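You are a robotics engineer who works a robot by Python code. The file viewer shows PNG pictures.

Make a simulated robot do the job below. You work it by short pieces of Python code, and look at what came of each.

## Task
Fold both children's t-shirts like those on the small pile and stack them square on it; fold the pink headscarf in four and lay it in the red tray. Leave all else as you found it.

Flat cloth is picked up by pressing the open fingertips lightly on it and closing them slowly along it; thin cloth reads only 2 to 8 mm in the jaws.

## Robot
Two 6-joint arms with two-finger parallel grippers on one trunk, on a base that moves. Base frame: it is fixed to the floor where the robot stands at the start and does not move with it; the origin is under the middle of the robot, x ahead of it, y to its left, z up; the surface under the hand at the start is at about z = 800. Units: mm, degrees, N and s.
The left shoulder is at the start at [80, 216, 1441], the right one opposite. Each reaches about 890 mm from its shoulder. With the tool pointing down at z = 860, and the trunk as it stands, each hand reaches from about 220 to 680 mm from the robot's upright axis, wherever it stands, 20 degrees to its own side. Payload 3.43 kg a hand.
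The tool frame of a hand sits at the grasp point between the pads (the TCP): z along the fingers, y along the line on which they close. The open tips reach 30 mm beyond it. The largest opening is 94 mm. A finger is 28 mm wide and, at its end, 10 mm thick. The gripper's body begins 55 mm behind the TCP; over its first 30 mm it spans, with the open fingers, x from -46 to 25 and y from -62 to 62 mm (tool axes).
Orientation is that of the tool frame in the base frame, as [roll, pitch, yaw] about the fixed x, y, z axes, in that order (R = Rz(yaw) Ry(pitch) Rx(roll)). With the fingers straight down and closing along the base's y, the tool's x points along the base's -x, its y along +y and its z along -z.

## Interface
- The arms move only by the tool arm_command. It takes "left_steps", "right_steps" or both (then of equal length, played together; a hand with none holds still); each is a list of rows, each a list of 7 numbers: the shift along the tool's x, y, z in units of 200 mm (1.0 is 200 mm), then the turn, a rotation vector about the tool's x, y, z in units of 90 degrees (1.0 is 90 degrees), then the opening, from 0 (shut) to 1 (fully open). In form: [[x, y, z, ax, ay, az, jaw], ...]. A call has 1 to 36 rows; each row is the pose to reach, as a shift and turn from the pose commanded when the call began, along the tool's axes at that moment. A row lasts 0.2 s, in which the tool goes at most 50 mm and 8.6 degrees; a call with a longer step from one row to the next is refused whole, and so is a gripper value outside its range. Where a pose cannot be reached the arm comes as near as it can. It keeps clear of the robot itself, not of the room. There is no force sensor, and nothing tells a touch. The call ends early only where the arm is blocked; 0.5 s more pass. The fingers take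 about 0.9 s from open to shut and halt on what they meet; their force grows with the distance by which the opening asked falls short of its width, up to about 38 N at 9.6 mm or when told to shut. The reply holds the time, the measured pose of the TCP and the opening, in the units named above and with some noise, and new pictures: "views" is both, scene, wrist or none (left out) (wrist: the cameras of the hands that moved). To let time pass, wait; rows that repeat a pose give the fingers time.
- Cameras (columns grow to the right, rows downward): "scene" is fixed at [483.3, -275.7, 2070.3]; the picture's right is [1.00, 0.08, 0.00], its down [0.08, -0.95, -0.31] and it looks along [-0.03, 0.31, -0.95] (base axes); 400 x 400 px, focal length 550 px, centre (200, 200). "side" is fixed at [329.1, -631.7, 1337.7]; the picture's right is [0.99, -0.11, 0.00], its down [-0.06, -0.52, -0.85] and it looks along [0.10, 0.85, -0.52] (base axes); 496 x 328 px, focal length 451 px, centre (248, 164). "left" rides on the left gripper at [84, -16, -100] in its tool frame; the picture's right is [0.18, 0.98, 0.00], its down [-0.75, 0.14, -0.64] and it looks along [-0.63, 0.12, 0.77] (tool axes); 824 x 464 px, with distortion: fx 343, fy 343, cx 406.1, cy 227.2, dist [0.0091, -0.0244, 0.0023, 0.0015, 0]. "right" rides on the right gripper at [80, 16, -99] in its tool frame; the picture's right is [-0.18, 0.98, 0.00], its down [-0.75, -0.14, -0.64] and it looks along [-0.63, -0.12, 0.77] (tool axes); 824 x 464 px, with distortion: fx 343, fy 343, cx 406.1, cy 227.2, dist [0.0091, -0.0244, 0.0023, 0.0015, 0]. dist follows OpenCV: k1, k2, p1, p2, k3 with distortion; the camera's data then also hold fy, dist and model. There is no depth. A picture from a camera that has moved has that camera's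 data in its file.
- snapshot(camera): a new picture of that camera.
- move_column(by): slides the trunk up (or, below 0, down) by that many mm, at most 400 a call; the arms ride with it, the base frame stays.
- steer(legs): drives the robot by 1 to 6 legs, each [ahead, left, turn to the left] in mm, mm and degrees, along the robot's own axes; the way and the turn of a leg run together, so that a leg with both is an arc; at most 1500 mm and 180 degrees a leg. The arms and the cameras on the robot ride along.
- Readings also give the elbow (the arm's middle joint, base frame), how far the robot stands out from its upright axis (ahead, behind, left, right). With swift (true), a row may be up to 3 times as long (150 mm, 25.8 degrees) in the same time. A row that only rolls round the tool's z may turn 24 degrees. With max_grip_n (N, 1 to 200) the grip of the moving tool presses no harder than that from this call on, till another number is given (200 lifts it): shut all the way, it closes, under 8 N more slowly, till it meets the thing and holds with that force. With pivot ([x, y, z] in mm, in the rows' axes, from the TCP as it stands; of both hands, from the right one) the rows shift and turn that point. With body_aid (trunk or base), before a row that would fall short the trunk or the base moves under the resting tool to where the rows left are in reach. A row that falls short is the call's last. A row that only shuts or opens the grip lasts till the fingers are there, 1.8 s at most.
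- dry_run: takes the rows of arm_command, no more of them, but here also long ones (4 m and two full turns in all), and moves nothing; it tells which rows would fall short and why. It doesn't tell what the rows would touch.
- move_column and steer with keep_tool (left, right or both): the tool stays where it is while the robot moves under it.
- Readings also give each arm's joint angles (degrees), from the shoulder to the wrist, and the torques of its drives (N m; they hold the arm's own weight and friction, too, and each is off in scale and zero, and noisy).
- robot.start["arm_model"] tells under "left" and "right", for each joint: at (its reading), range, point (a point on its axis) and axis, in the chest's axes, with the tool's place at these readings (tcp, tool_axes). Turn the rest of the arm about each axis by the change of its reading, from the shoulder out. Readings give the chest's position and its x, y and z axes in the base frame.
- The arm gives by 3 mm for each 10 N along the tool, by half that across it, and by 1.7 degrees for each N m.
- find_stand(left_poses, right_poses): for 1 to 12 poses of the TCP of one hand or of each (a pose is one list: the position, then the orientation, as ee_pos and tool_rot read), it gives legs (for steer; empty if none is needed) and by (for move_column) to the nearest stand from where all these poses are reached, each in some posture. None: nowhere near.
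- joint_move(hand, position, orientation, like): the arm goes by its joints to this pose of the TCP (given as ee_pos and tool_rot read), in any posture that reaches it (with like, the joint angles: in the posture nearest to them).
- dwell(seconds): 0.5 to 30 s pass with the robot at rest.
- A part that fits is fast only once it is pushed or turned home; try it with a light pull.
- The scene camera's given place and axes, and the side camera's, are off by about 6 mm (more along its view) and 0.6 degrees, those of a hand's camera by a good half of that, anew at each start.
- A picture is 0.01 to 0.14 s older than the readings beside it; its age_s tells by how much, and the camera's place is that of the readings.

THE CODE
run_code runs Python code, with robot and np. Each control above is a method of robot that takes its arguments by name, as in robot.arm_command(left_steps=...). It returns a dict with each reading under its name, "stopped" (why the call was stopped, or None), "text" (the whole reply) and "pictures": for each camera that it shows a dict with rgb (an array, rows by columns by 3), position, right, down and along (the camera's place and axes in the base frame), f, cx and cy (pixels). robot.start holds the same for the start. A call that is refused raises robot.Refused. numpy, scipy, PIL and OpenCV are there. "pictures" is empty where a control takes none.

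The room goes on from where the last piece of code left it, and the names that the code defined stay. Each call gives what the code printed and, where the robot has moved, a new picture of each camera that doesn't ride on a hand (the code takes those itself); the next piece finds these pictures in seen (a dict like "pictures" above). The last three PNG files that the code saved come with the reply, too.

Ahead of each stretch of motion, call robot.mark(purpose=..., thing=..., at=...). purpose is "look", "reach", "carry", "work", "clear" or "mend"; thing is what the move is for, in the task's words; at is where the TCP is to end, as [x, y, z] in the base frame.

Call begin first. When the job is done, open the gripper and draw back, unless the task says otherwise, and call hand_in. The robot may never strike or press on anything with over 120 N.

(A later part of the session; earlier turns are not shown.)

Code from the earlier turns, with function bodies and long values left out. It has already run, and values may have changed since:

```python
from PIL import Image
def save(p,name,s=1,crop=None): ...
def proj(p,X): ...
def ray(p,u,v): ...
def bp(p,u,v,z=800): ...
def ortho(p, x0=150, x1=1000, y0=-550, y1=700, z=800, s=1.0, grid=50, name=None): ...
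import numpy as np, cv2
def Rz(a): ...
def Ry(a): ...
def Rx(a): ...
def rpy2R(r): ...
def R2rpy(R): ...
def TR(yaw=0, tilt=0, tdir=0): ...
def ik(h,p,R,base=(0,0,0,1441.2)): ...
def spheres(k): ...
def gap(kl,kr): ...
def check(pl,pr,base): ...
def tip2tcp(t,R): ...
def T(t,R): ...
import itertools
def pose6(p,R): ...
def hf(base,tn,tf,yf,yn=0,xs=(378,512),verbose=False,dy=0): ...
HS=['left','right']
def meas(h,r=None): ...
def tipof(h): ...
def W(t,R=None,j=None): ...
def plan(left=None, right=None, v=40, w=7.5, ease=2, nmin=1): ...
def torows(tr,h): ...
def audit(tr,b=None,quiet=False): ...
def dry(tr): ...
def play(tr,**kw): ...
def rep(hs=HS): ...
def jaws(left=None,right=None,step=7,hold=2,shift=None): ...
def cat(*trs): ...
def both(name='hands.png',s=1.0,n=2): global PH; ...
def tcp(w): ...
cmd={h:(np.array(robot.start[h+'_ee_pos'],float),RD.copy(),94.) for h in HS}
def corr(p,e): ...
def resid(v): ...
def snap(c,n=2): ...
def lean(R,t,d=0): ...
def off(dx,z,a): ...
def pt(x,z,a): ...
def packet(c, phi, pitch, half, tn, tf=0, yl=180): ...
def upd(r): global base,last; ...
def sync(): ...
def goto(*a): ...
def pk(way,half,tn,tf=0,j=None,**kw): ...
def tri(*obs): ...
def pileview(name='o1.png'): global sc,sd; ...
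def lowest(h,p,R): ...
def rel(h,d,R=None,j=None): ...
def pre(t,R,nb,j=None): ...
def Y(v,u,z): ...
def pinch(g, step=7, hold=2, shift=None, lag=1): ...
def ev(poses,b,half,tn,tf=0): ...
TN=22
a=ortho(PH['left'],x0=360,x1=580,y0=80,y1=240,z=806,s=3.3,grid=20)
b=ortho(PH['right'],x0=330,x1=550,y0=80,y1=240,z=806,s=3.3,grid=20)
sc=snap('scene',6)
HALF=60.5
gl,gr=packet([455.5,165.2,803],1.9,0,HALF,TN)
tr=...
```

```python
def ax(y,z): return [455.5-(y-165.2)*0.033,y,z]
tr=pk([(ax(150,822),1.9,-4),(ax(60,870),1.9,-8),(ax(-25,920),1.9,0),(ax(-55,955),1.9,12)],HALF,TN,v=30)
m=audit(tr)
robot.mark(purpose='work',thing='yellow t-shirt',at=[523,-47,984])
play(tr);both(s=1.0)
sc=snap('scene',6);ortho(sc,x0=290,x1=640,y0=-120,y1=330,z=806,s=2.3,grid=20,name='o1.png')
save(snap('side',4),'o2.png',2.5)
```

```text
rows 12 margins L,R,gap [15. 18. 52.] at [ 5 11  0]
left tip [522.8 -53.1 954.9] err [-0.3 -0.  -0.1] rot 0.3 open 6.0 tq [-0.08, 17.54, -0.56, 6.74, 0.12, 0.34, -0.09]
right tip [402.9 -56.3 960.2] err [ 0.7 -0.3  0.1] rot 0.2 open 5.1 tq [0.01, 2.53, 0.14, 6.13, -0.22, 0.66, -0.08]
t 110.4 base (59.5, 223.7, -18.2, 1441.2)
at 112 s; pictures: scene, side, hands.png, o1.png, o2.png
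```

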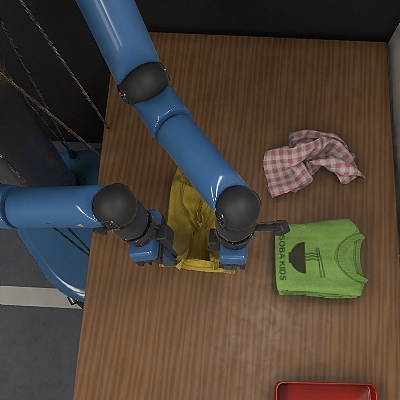

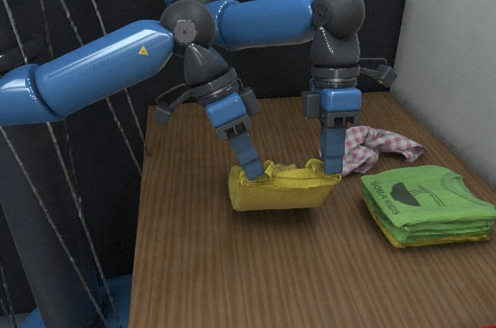

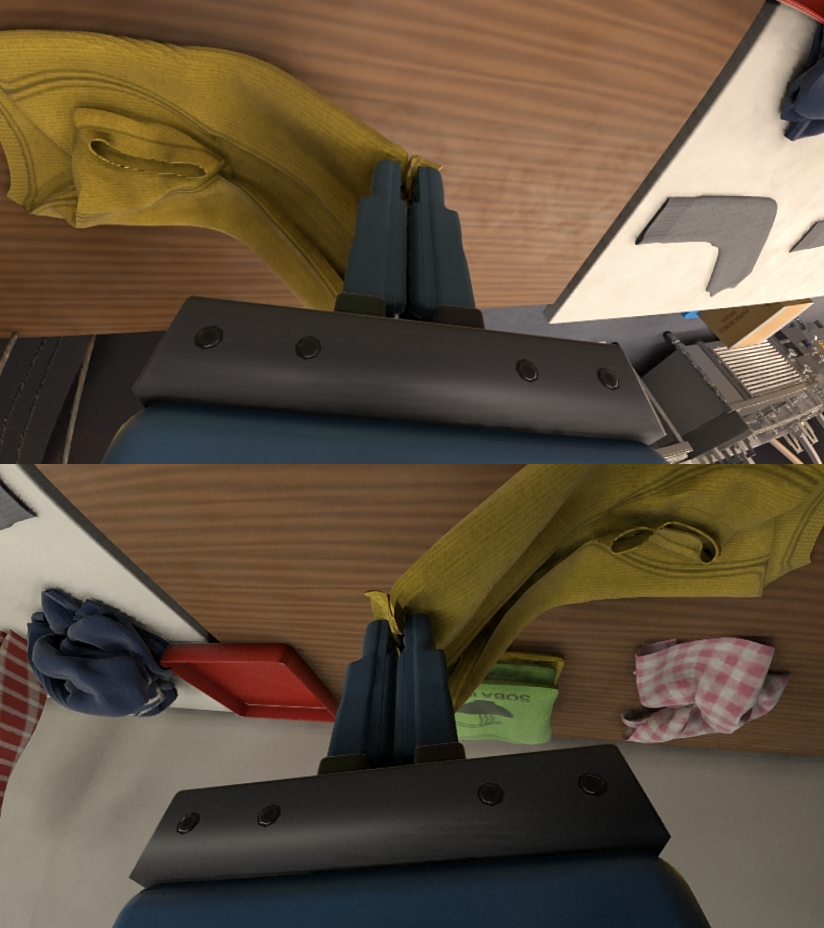

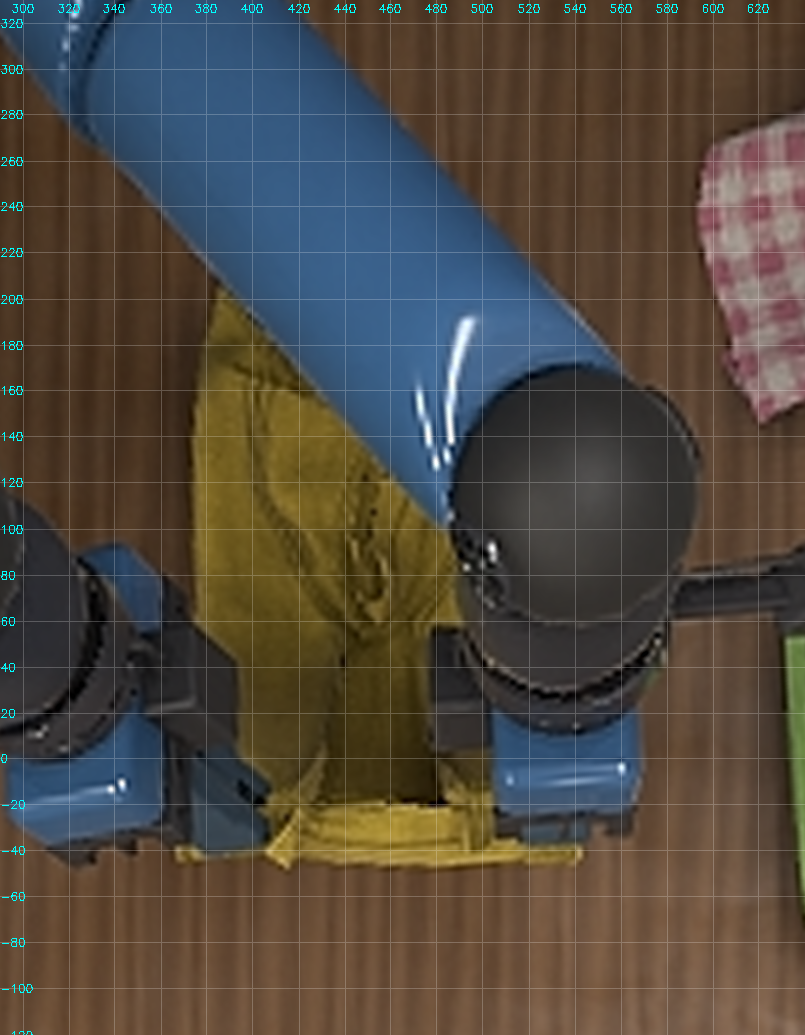

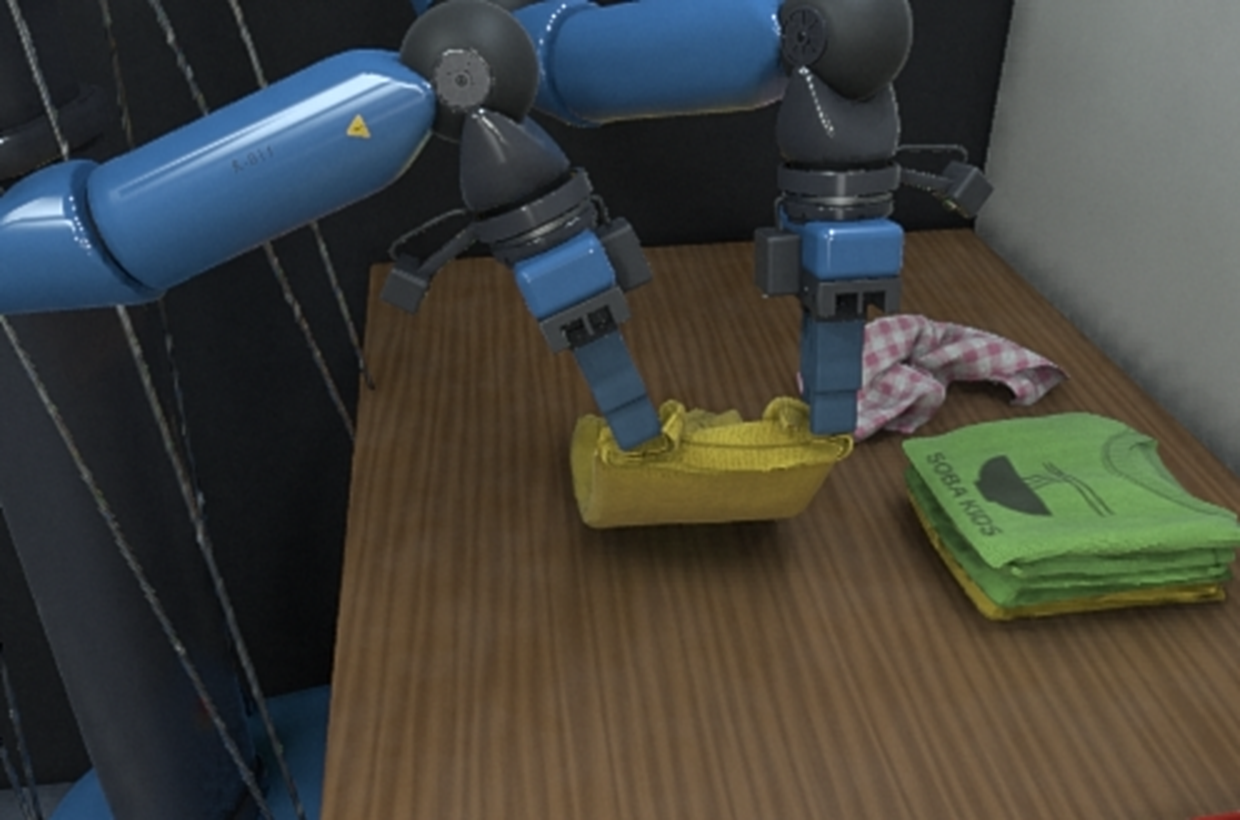

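```python
a=ortho(PH['left'],x0=340,x1=580,y0=-20,y1=260,z=806,s=3,grid=20)
b=ortho(PH['right'],x0=340,x1=580,y0=-20,y1=260,z=806,s=3,grid=20)
Image.fromarray(np.hstack([a,b])).save('o2.png')
```

```text
at 112 s; pictures: o2.png
```

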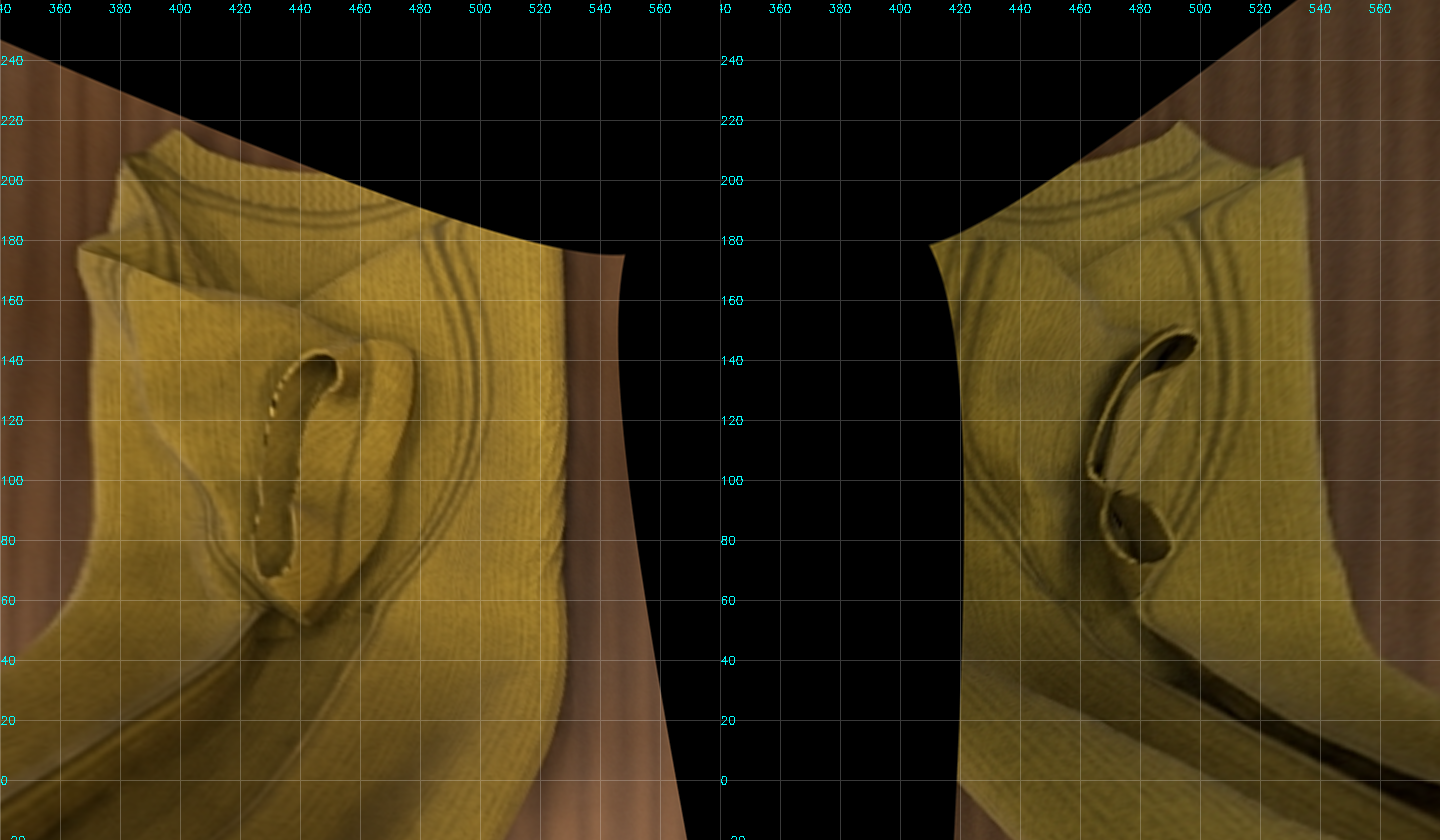

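```python
def ax(y,z): return [448-(y-205)*0.036,y,z]
tr=pk([(ax(15,957),2,20),(ax(88,922),2,27),(ax(134,877),2,30),(ax(158,850),2,30)],HALF,TN,v=26)
m=audit(tr);dry(tr)
robot.mark(purpose='work',thing='yellow t-shirt',at=[510,175,876])
play(tr);both(s=1.5)
sc=snap('scene',6);ortho(sc,x0=290,x1=640,y0=-120,y1=330,z=815,s=2.3,grid=20,name='o1.png')
save(snap('side',4),'o2.png',2.5)
```

```text
rows 13 margins L,R,gap [15. 15.  9.] at [12  7 12]
right hand would fall short: row 9, 10, 11, 12, 13 (row 9: the arm would meet the robot's body; short by 12.0 mm and 1.0 degrees; no clear posture reaches the last pose from here; it does with the base 0.0 mm ahead and 100.0 to the left; with body_aid the robot looks for a place from which the rows are in reach)
left tip [511.4 112.1 902.8] err [  1.4 -48.5  53.1] rot 1.1 open 5.1 tq [0.29, 9.92, -0.58, 6.86, 0.41, 0.39, -0.11]
right tip [391.4 101.9 915.1] err [  2.2 -57.4  61. ] rot 1.9 open 4.8 tq [-0.61, 4.65, -0.17, 5.61, -0.59, -0.12, -0.09]
t 114.0 base (59.2, 223.4, -18.2, 1441.2)
at 114 s; pictures: scene, side, hands.png, o1.png, o2.png
```

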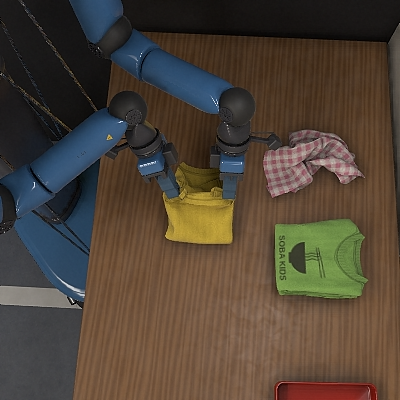

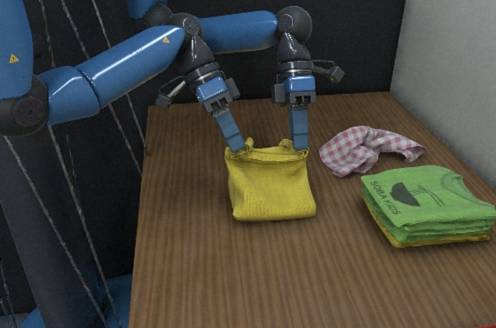

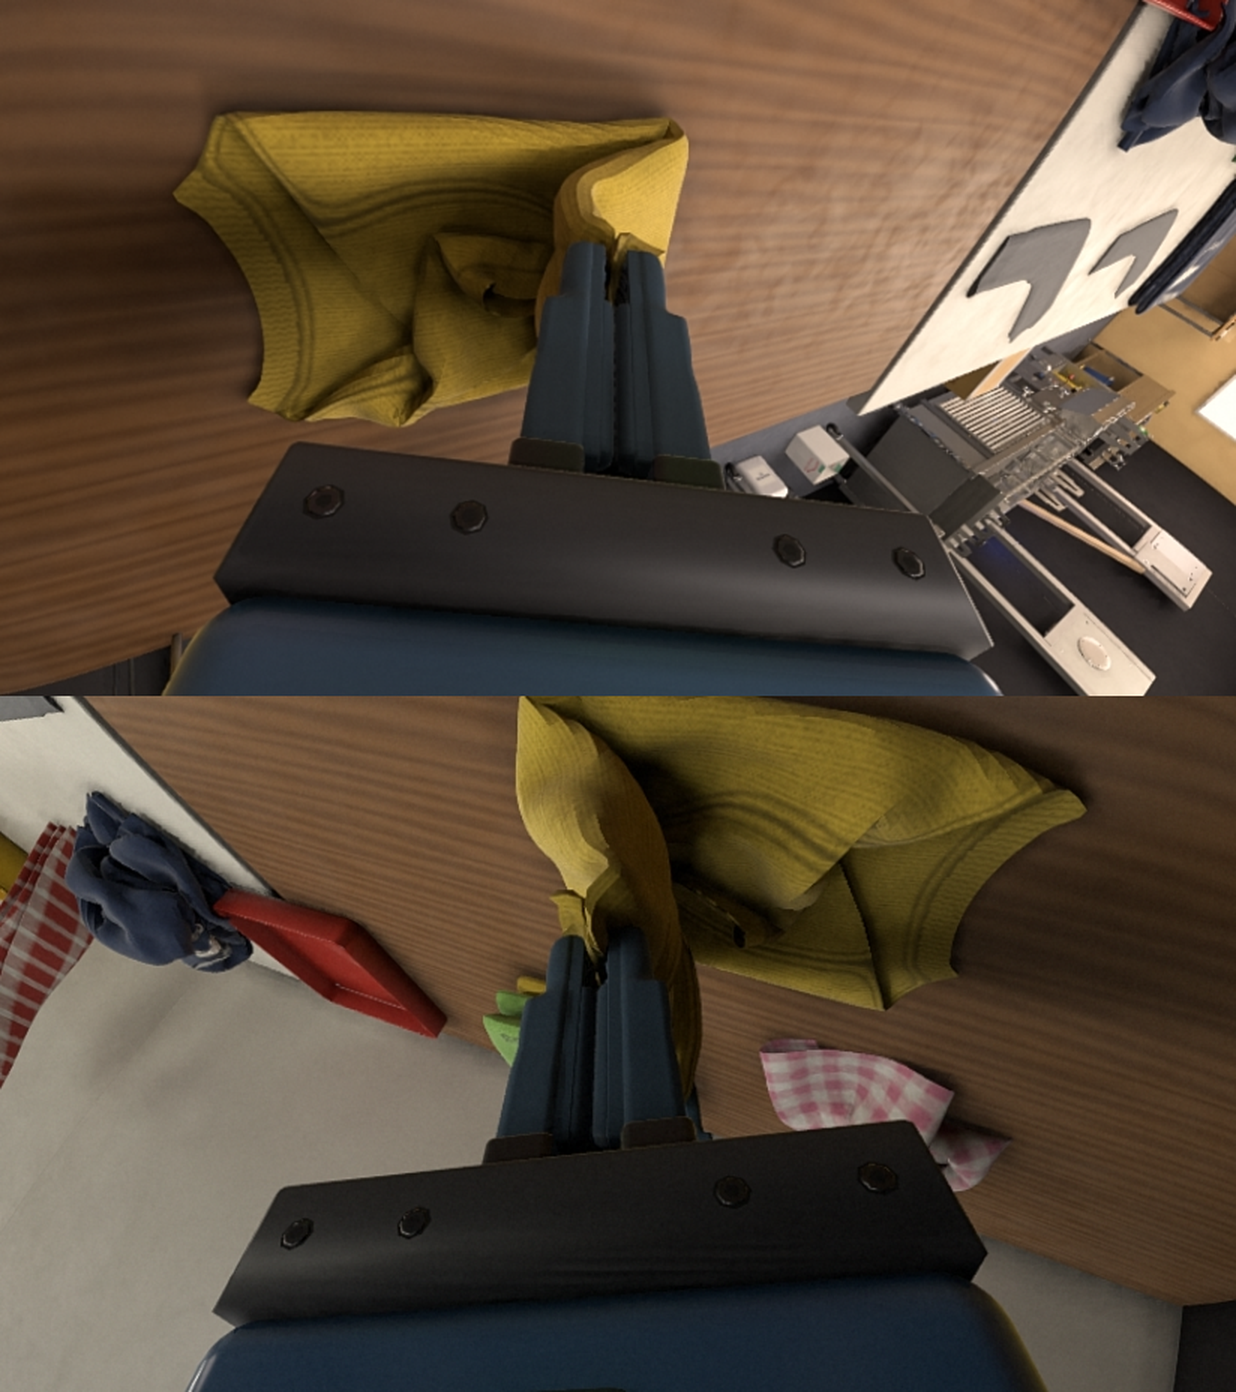

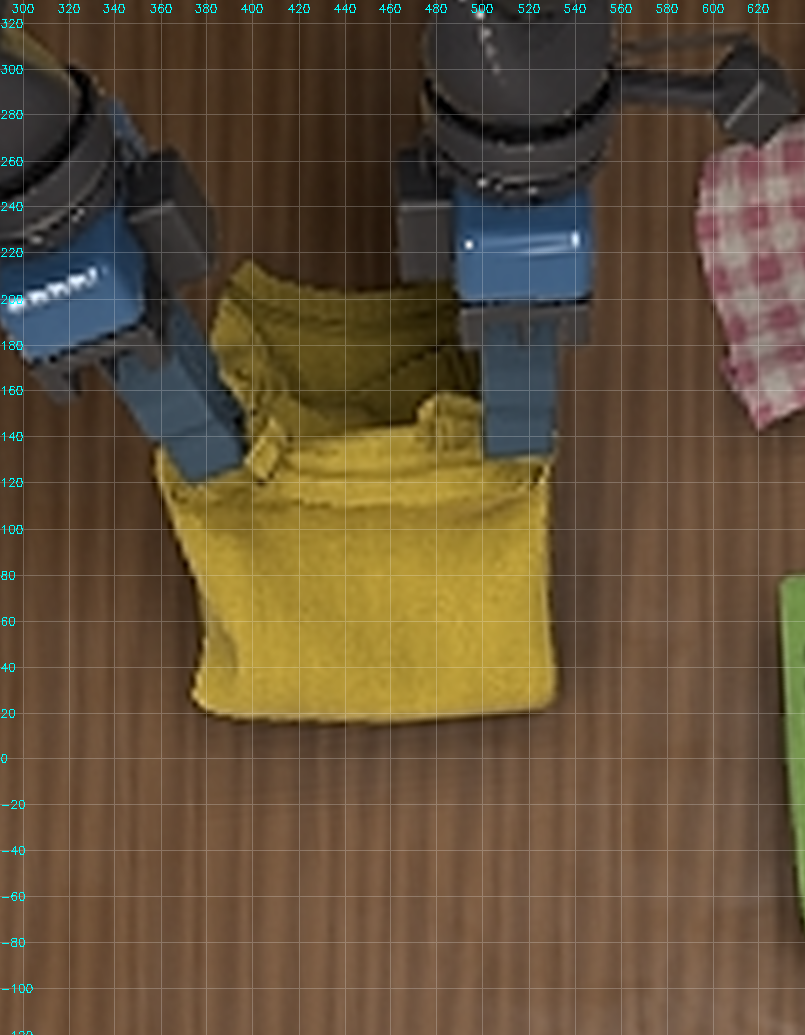

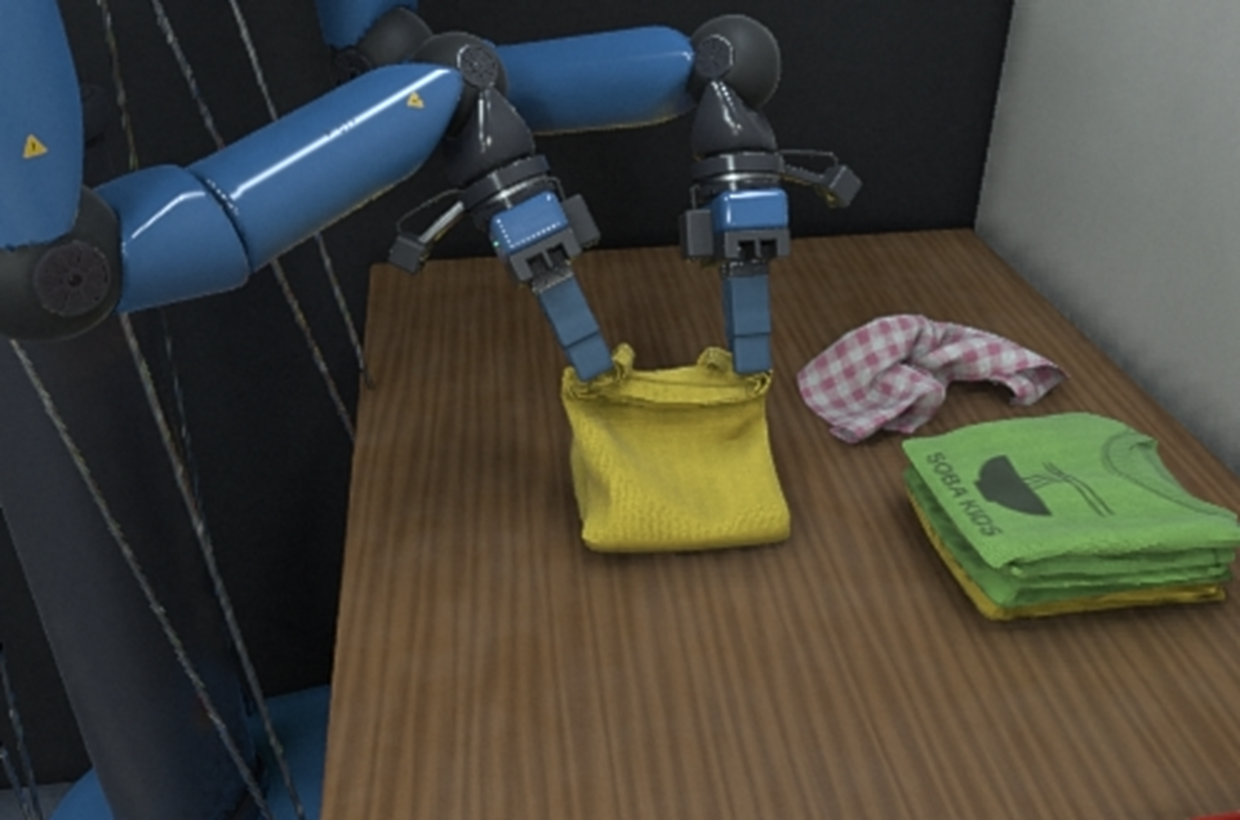

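```python
print(last['text'][:400])
def play(tr,force=False,**kw):
    N=len(next(iter(tr.values()))); parts=int(np.ceil(N/36)); n=int(np.ceil(N/parts))
    for a in range(0,N,n):
        rows={h+'_steps':torows(tr[h][a:a+n],h) for h in tr}
        d=robot.dry_run(**rows)['text']
        if 'every row is in reach' not in d and not force: raise RuntimeError('dry run: '+d)
        r=robot.arm_command(**rows,**kw); upd(r)
        for h in tr: cmd[h]=tr[h][a:a+n][-1]
        if r['stopped'] or max(np.linalg.norm(meas(h)[0]-cmd[h][0]) for h in tr)>9:
            print('STOPPED/SHORT',r['text'][:500])
            for h in tr: cmd[h]=(*meas(h),cmd[h][2])
            raise RuntimeError('stopped')
    rep(tr.keys()); return r
for h in HS: cmd[h]=(*meas(h),0.)
print(check(cmd['left'],cmd['right'],base), last['left_elbow'], ik('right',*cmd['right'][:2],base)['W'].round())
def pk2(way,half,tn,**kw):
    L=[];R=[]
    for c,phi,pl,pr in way:
        l,_=packet(c,phi,pl,half,tn);_,r=packet(c,phi,pr,half,tn); L.append(W(l[0],l[1]));R.append(W(r[0]+Rz(phi)@Rx(-pr)@np.array([0,0,14*np.sin(np.radians(tn))]),r[1]))
    return plan(left=L,right=R,**kw)
for pl,pr in [(35,20),(35,15),(30,12),(35,8)]:
    tr=pk2([(ax(134,877),2,(28+pl)/2,pr+3),(ax(158,850),2,pl,pr)],HALF,TN,v=20)
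    print(pl,pr);m=audit(tr);dry(tr)
```

```text
clock: 114.0
left_ee_pos: [511.0, 126.6, 929.1]
left_tool_rot: [151.1, 0.2, 1.8]
left_opening: 5.1
left_joint angles: [-12.1, -0.2, 0.0, 102.2, 24.4, -86.2, -146.2]
left_joint torques: [0.29, 9.92, -0.58, 6.86, 0.41, 0.39, -0.11]
left_elbow: [233.0, 386.0, 1079.0]
right_ee_pos: [379.6, 114.6, 939.6]
right_tool_rot: [-150.0, 19.4, -167.1]
right_opening: 4.8
right_joint angles: [-60.1, -7.0, 0.0, 10
(np.float64(25.758815939865144), np.float64(15.7601430140719), np.float64(46.91763257135031)) [233.0, 386.0, 1079.0] [ 299.  201. 1107.]
35 20
rows 7 margins L,R,gap [10. 16. 46.] at [6 0 2]
right hand would fall short: row 1, 2, 3, 4, 5, 6, 7 (row 1: the arm would meet the robot's body; short by 4.0 mm and 1.0 degrees; no clear posture reaches the last pose from here; it does with the base 0.0 mm ahead and 100.0 to the left; it does with the tool turned by [9.0, 12.0, 0.0] degrees about the base axes; with body_aid the robot looks for a place from which the rows are in reach)
35 15
rows 6 margins L,R,gap [10. 17. 51.] at [5 0 0]
right hand would fall short: row 5, 6 (row 5: the arm would meet the robot's body; short by 14.0 mm and 1.0 degrees; no clear posture reaches the last pose from here; it does with the base 0.0 mm ahead and 100.0 to the left; it does with the tool turned by [0.0, 14.0, -4.0] degrees about the base axes; with body_aid the robot looks for a place from which the rows are in reach)
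30 12
rows 6 margins L,R,gap [15. 17. 52.] at [5 0 0]
every row is in reach
35 8
rows 7 margins L,R,gap [10. 17. 52.] at [6 0 0]
every row is in reach
at 114 s; pictures: scene, side
```

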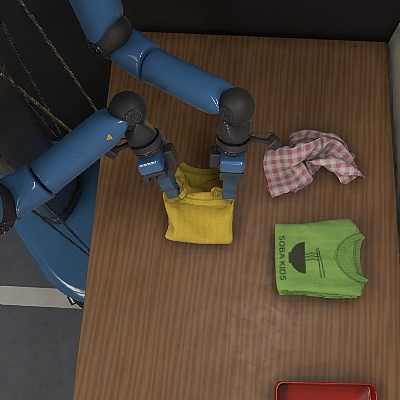

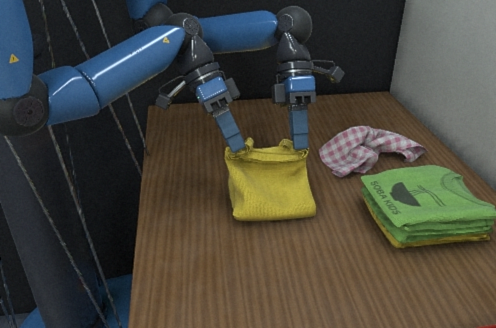

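```python
_ik=ik
def ik(h,p,R,base=(0,0,0,1441.2)):
    k=_ik(h,p,R,base); k['mg']=min(k['mg'],k['q'][0]+59); return k
tr=pk2([(ax(134,877),2,29,14),(ax(158,850),2,30,10)],HALF,TN,v=20);audit(tr)
robot.mark(purpose='work',thing='yellow t-shirt',at=[510,175,876])
play(tr);both(s=1.5)
sc=snap('scene',6);ortho(sc,x0=290,x1=640,y0=-120,y1=330,z=815,s=2.3,grid=20,name='o1.png');
```

```text
rows 6 margins L,R,gap [15. -0. 52.] at [5 0 0]
left tip [510.2 160.3 849.2] err [ 0.1  0.2 -0.8] rot 0.2 open 5.1 tq [-0.41, 8.2, -0.62, 7.26, 0.45, 0.38, -0.03]
right tip [389.  156.8 855.7] err [-0.1  0.2  0.5] rot 0.3 open 4.8 tq [-0.94, 4.52, 0.15, 5.97, -0.22, 0.13, -0.07]
t 115.7 base (59.4, 223.9, -18.2, 1441.2)
at 116 s; pictures: scene, side, hands.png, o1.png
```

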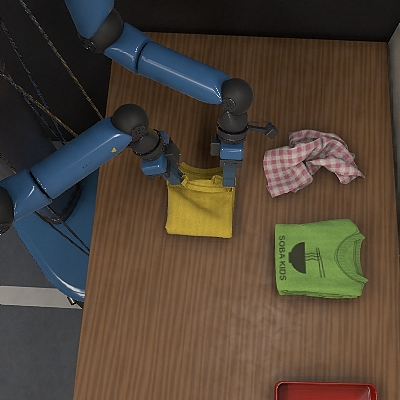

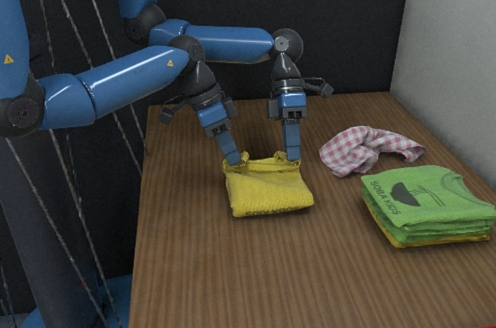

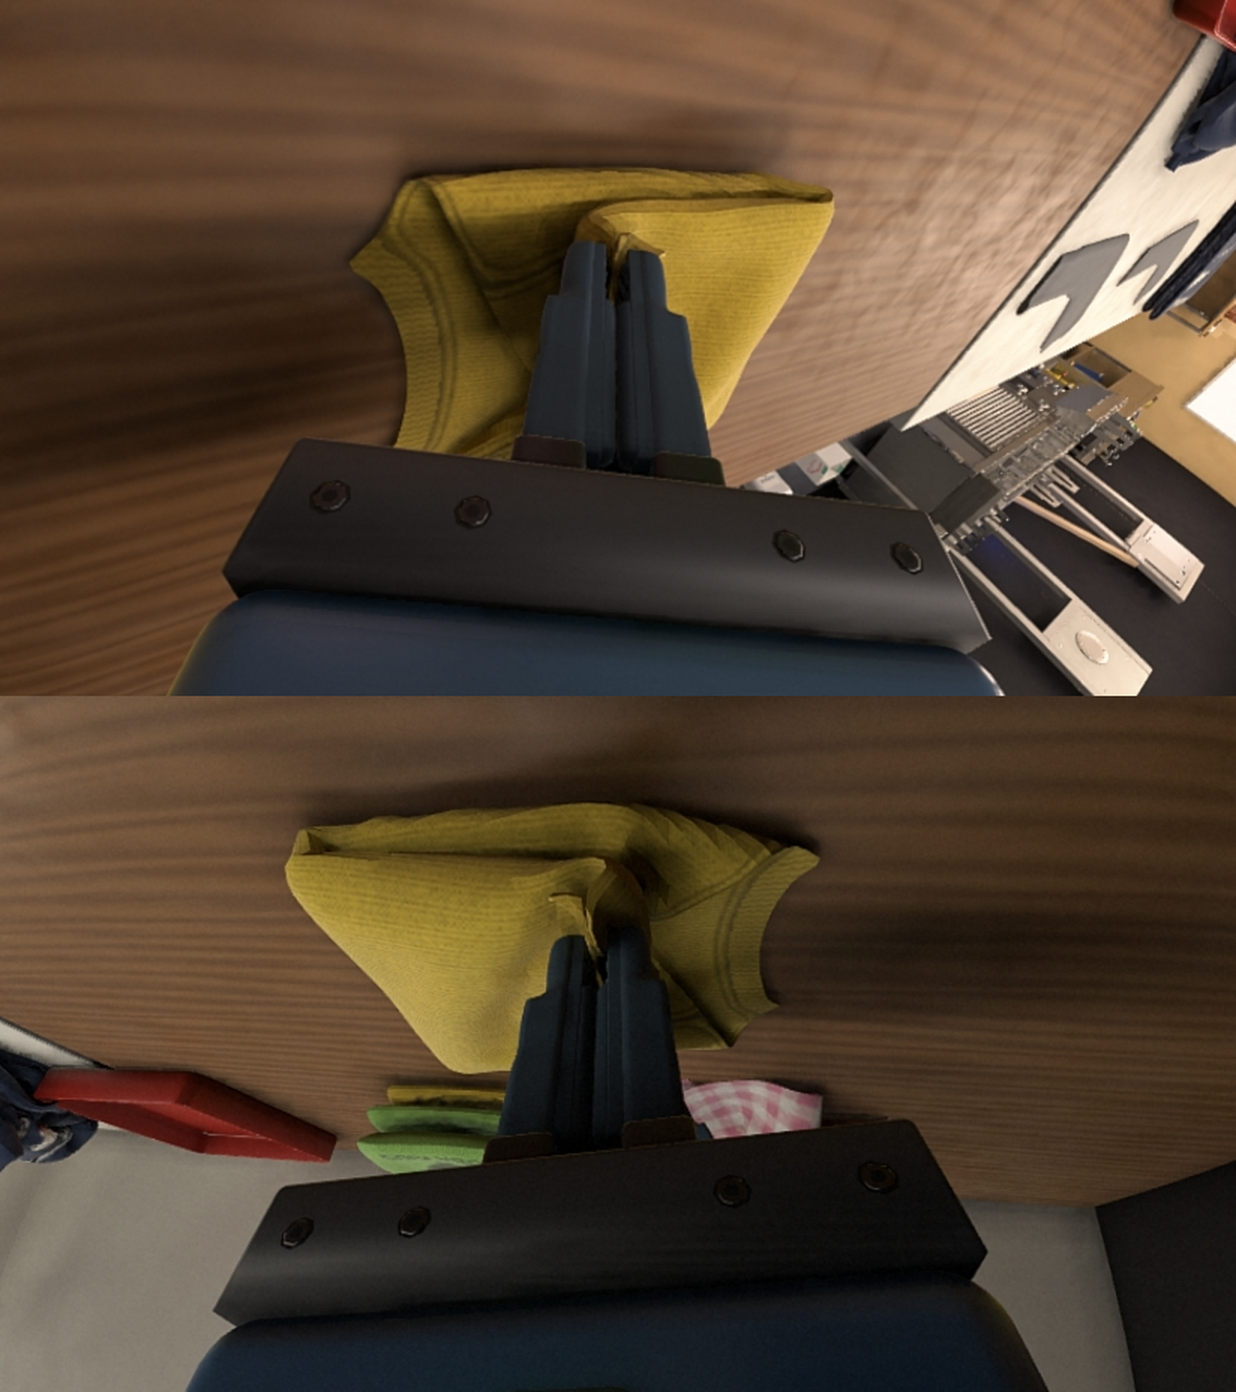

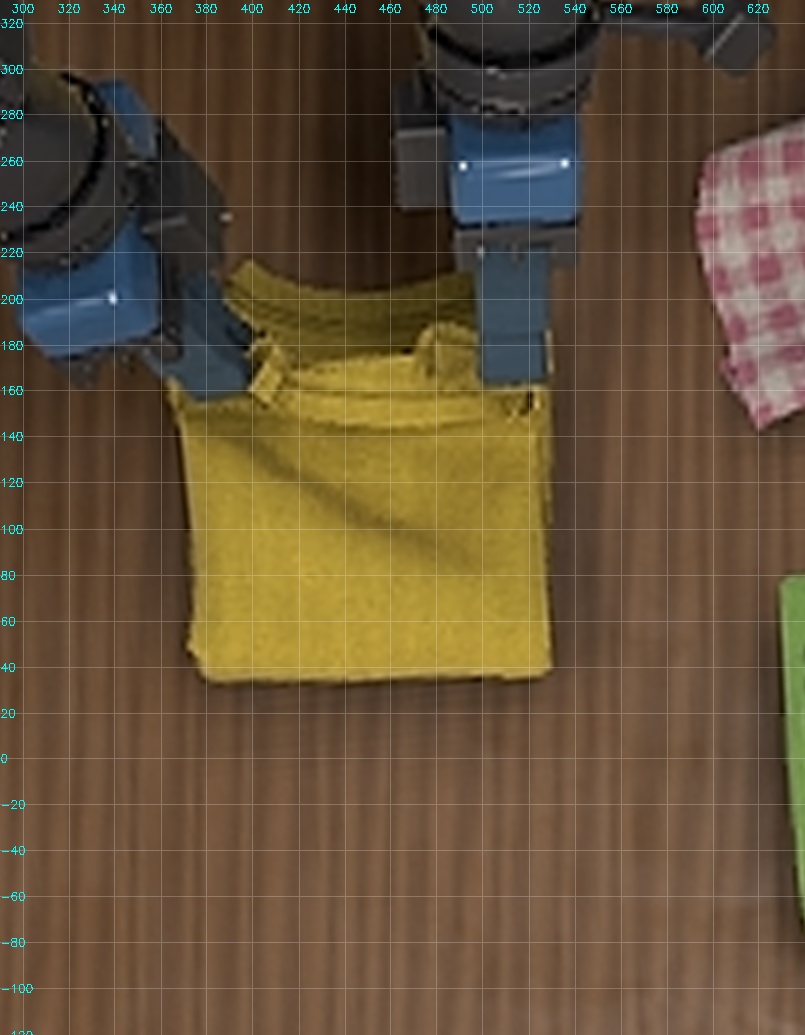

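```python
tr=pk2([(ax(137,858),2,30,14)],HALF,TN,v=8,ease=1);audit(tr)
robot.mark(purpose='work',thing='yellow t-shirt',at=[511,154,884])
play(tr);both(s=1.0)
sc=snap('scene',6);ortho(sc,x0=290,x1=640,y0=-60,y1=260,z=815,s=2.3,grid=20,name='o1.png')
save(snap('side',4),'o2.png',7,(200,130,340,240))
```

```text
rows 4 margins L,R,gap [15.  1. 64.] at [0 0 3]
left tip [510.7 139.2 857.6] err [-0.2  0.1 -0.4] rot 0.2 open 5.1 tq [0.16, 8.45, -0.6, 7.2, 0.52, 0.43, -0.1]
right tip [389.4 136.1 863.8] err [-0.6 -0.1  0.7] rot 0.2 open 4.8 tq [-0.61, 4.31, -0.09, 5.69, -0.36, 0.21, -0.06]
t 117.2 base (59.4, 224.0, -18.2, 1441.2)
at 117 s; pictures: scene, side, hands.png, o1.png, o2.png
```

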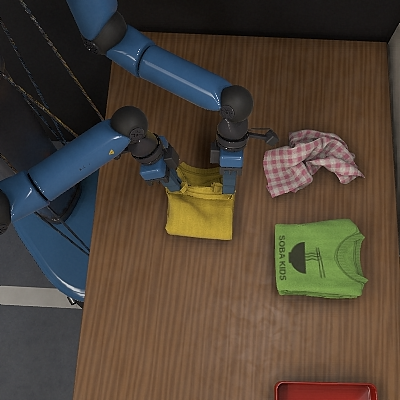

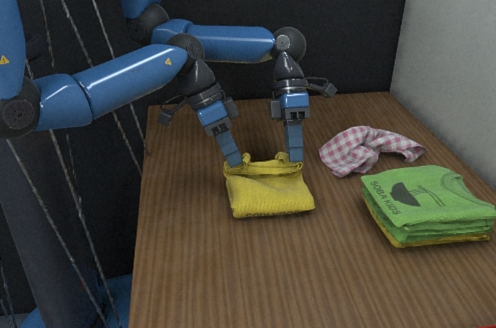

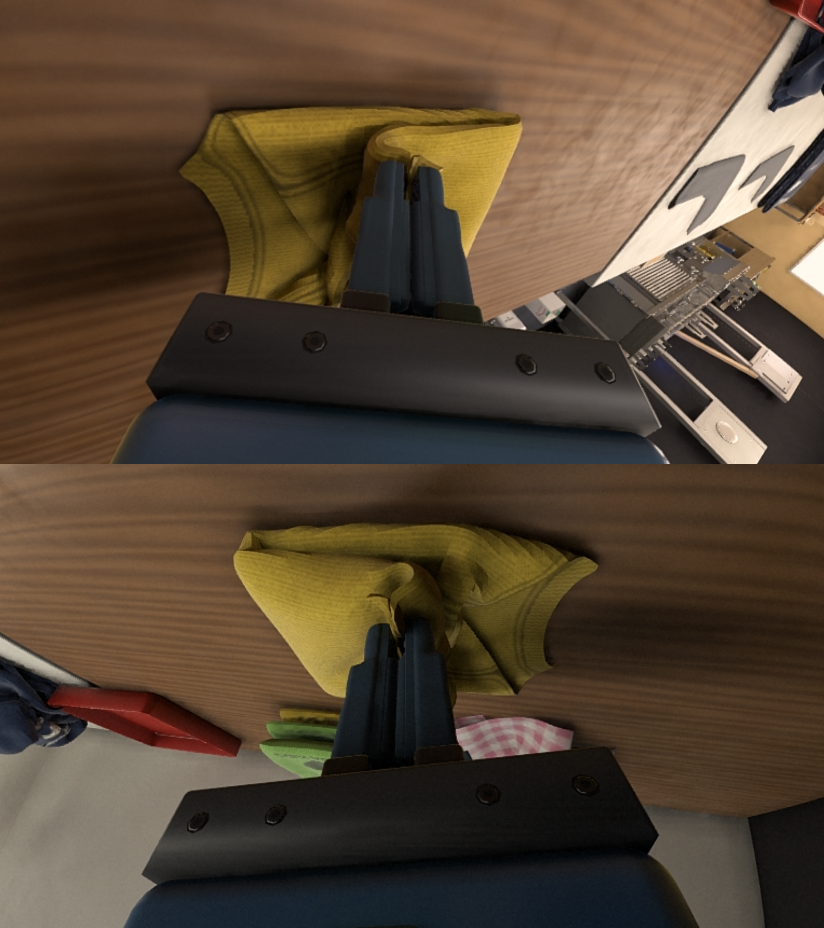

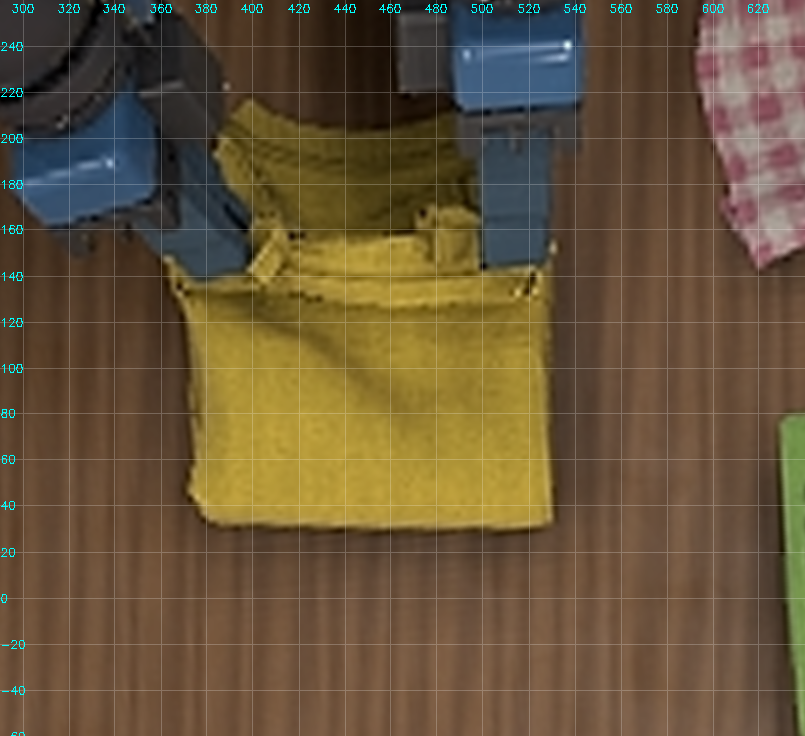

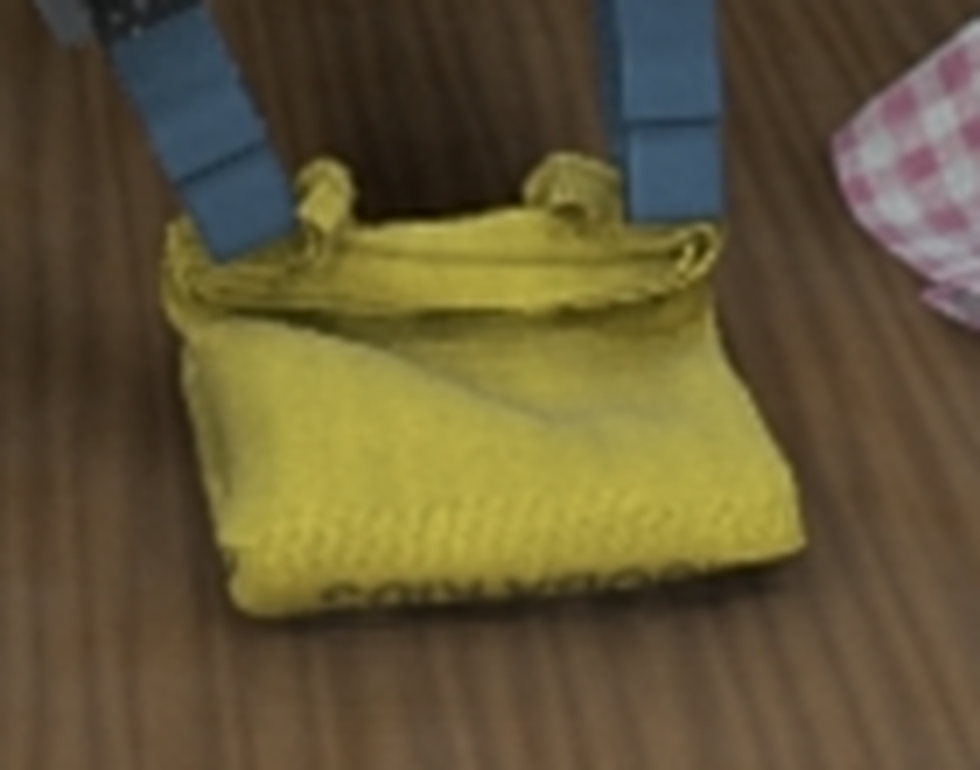

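```python
def pk3(way,half,tn,**kw):
    L=[];R=[]
    for c,phi,pl,pr,j in way:
        l,_=packet(c,phi,pl,half,tn);_,r=packet(c,phi,pr,half,tn); L.append(W(l[0],l[1],j));R.append(W(r[0]+Rz(phi)@Rx(-pr)@np.array([0,0,14*np.sin(np.radians(tn))]),r[1],j))
    return plan(left=L,right=R,**kw)
robot.mark(purpose='clear',thing='yellow t-shirt',at=[509,200,880])
t1=pk3([(ax(141,857),2,29,12,24)],HALF,TN,nmin=3,ease=0)
play(t1)
robot.mark(purpose='reach',thing='yellow t-shirt',at=[513,60,890])
tr=pk3([(ax(188,852),2,22,0,None),(ax(170,888),2,14,0,None),(ax(100,890),1,4,0,44),([453,60,865],0,0,0,44)],HALF,TN,v=26)
audit(tr);play(tr);both(s=1.5)
sc=snap('scene',6);ortho(sc,x0=290,x1=640,y0=-60,y1=260,z=815,s=2.3,grid=20,name='o1.png')
a=ortho(PH['left'],x0=360,x1=580,y0=-10,y1=240,z=812,s=3,grid=20)
b=ortho(PH['right'],x0=340,x1=560,y0=-10,y1=240,z=812,s=3,grid=20)
Image.fromarray(np.hstack([a,b])).save('o2.png')
```

```text
left tip [510.6 143.4 856.6] err [-0.1  0.4 -0.4] rot 0.3 open 23.7 tq [-0.37, 8.34, -0.6, 6.82, 0.49, 0.34, -0.06]
right tip [389.6 139.9 863. ] err [-0.2 -0.1  0.9] rot 0.0 open 24.0 tq [-0.33, 4.0, 0.06, 6.14, -0.4, 0.32, -0.08]
t 118.3 base (59.5, 223.9, -18.2, 1441.2)
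rows 11 margins L,R,gap [15.  2. 51.] at [7 1 5]
left tip [513.9  60.2 864.7] err [ 0.5  0.2 -0.3] rot 0.2 open 44.4 tq [0.09, 13.92, -0.57, 6.83, 0.07, 0.14, -0.08]
right tip [392.2  59.6 870.5] err [-0.2 -0.3  0.3] rot 0.2 open 44.1 tq [-0.74, 2.16, -0.2, 6.41, -0.2, 0.6, -0.04]
t 121.0 base (59.5, 223.9, -18.2, 1441.2)
at 121 s; pictures: scene, side, hands.png, o1.png, o2.png
```

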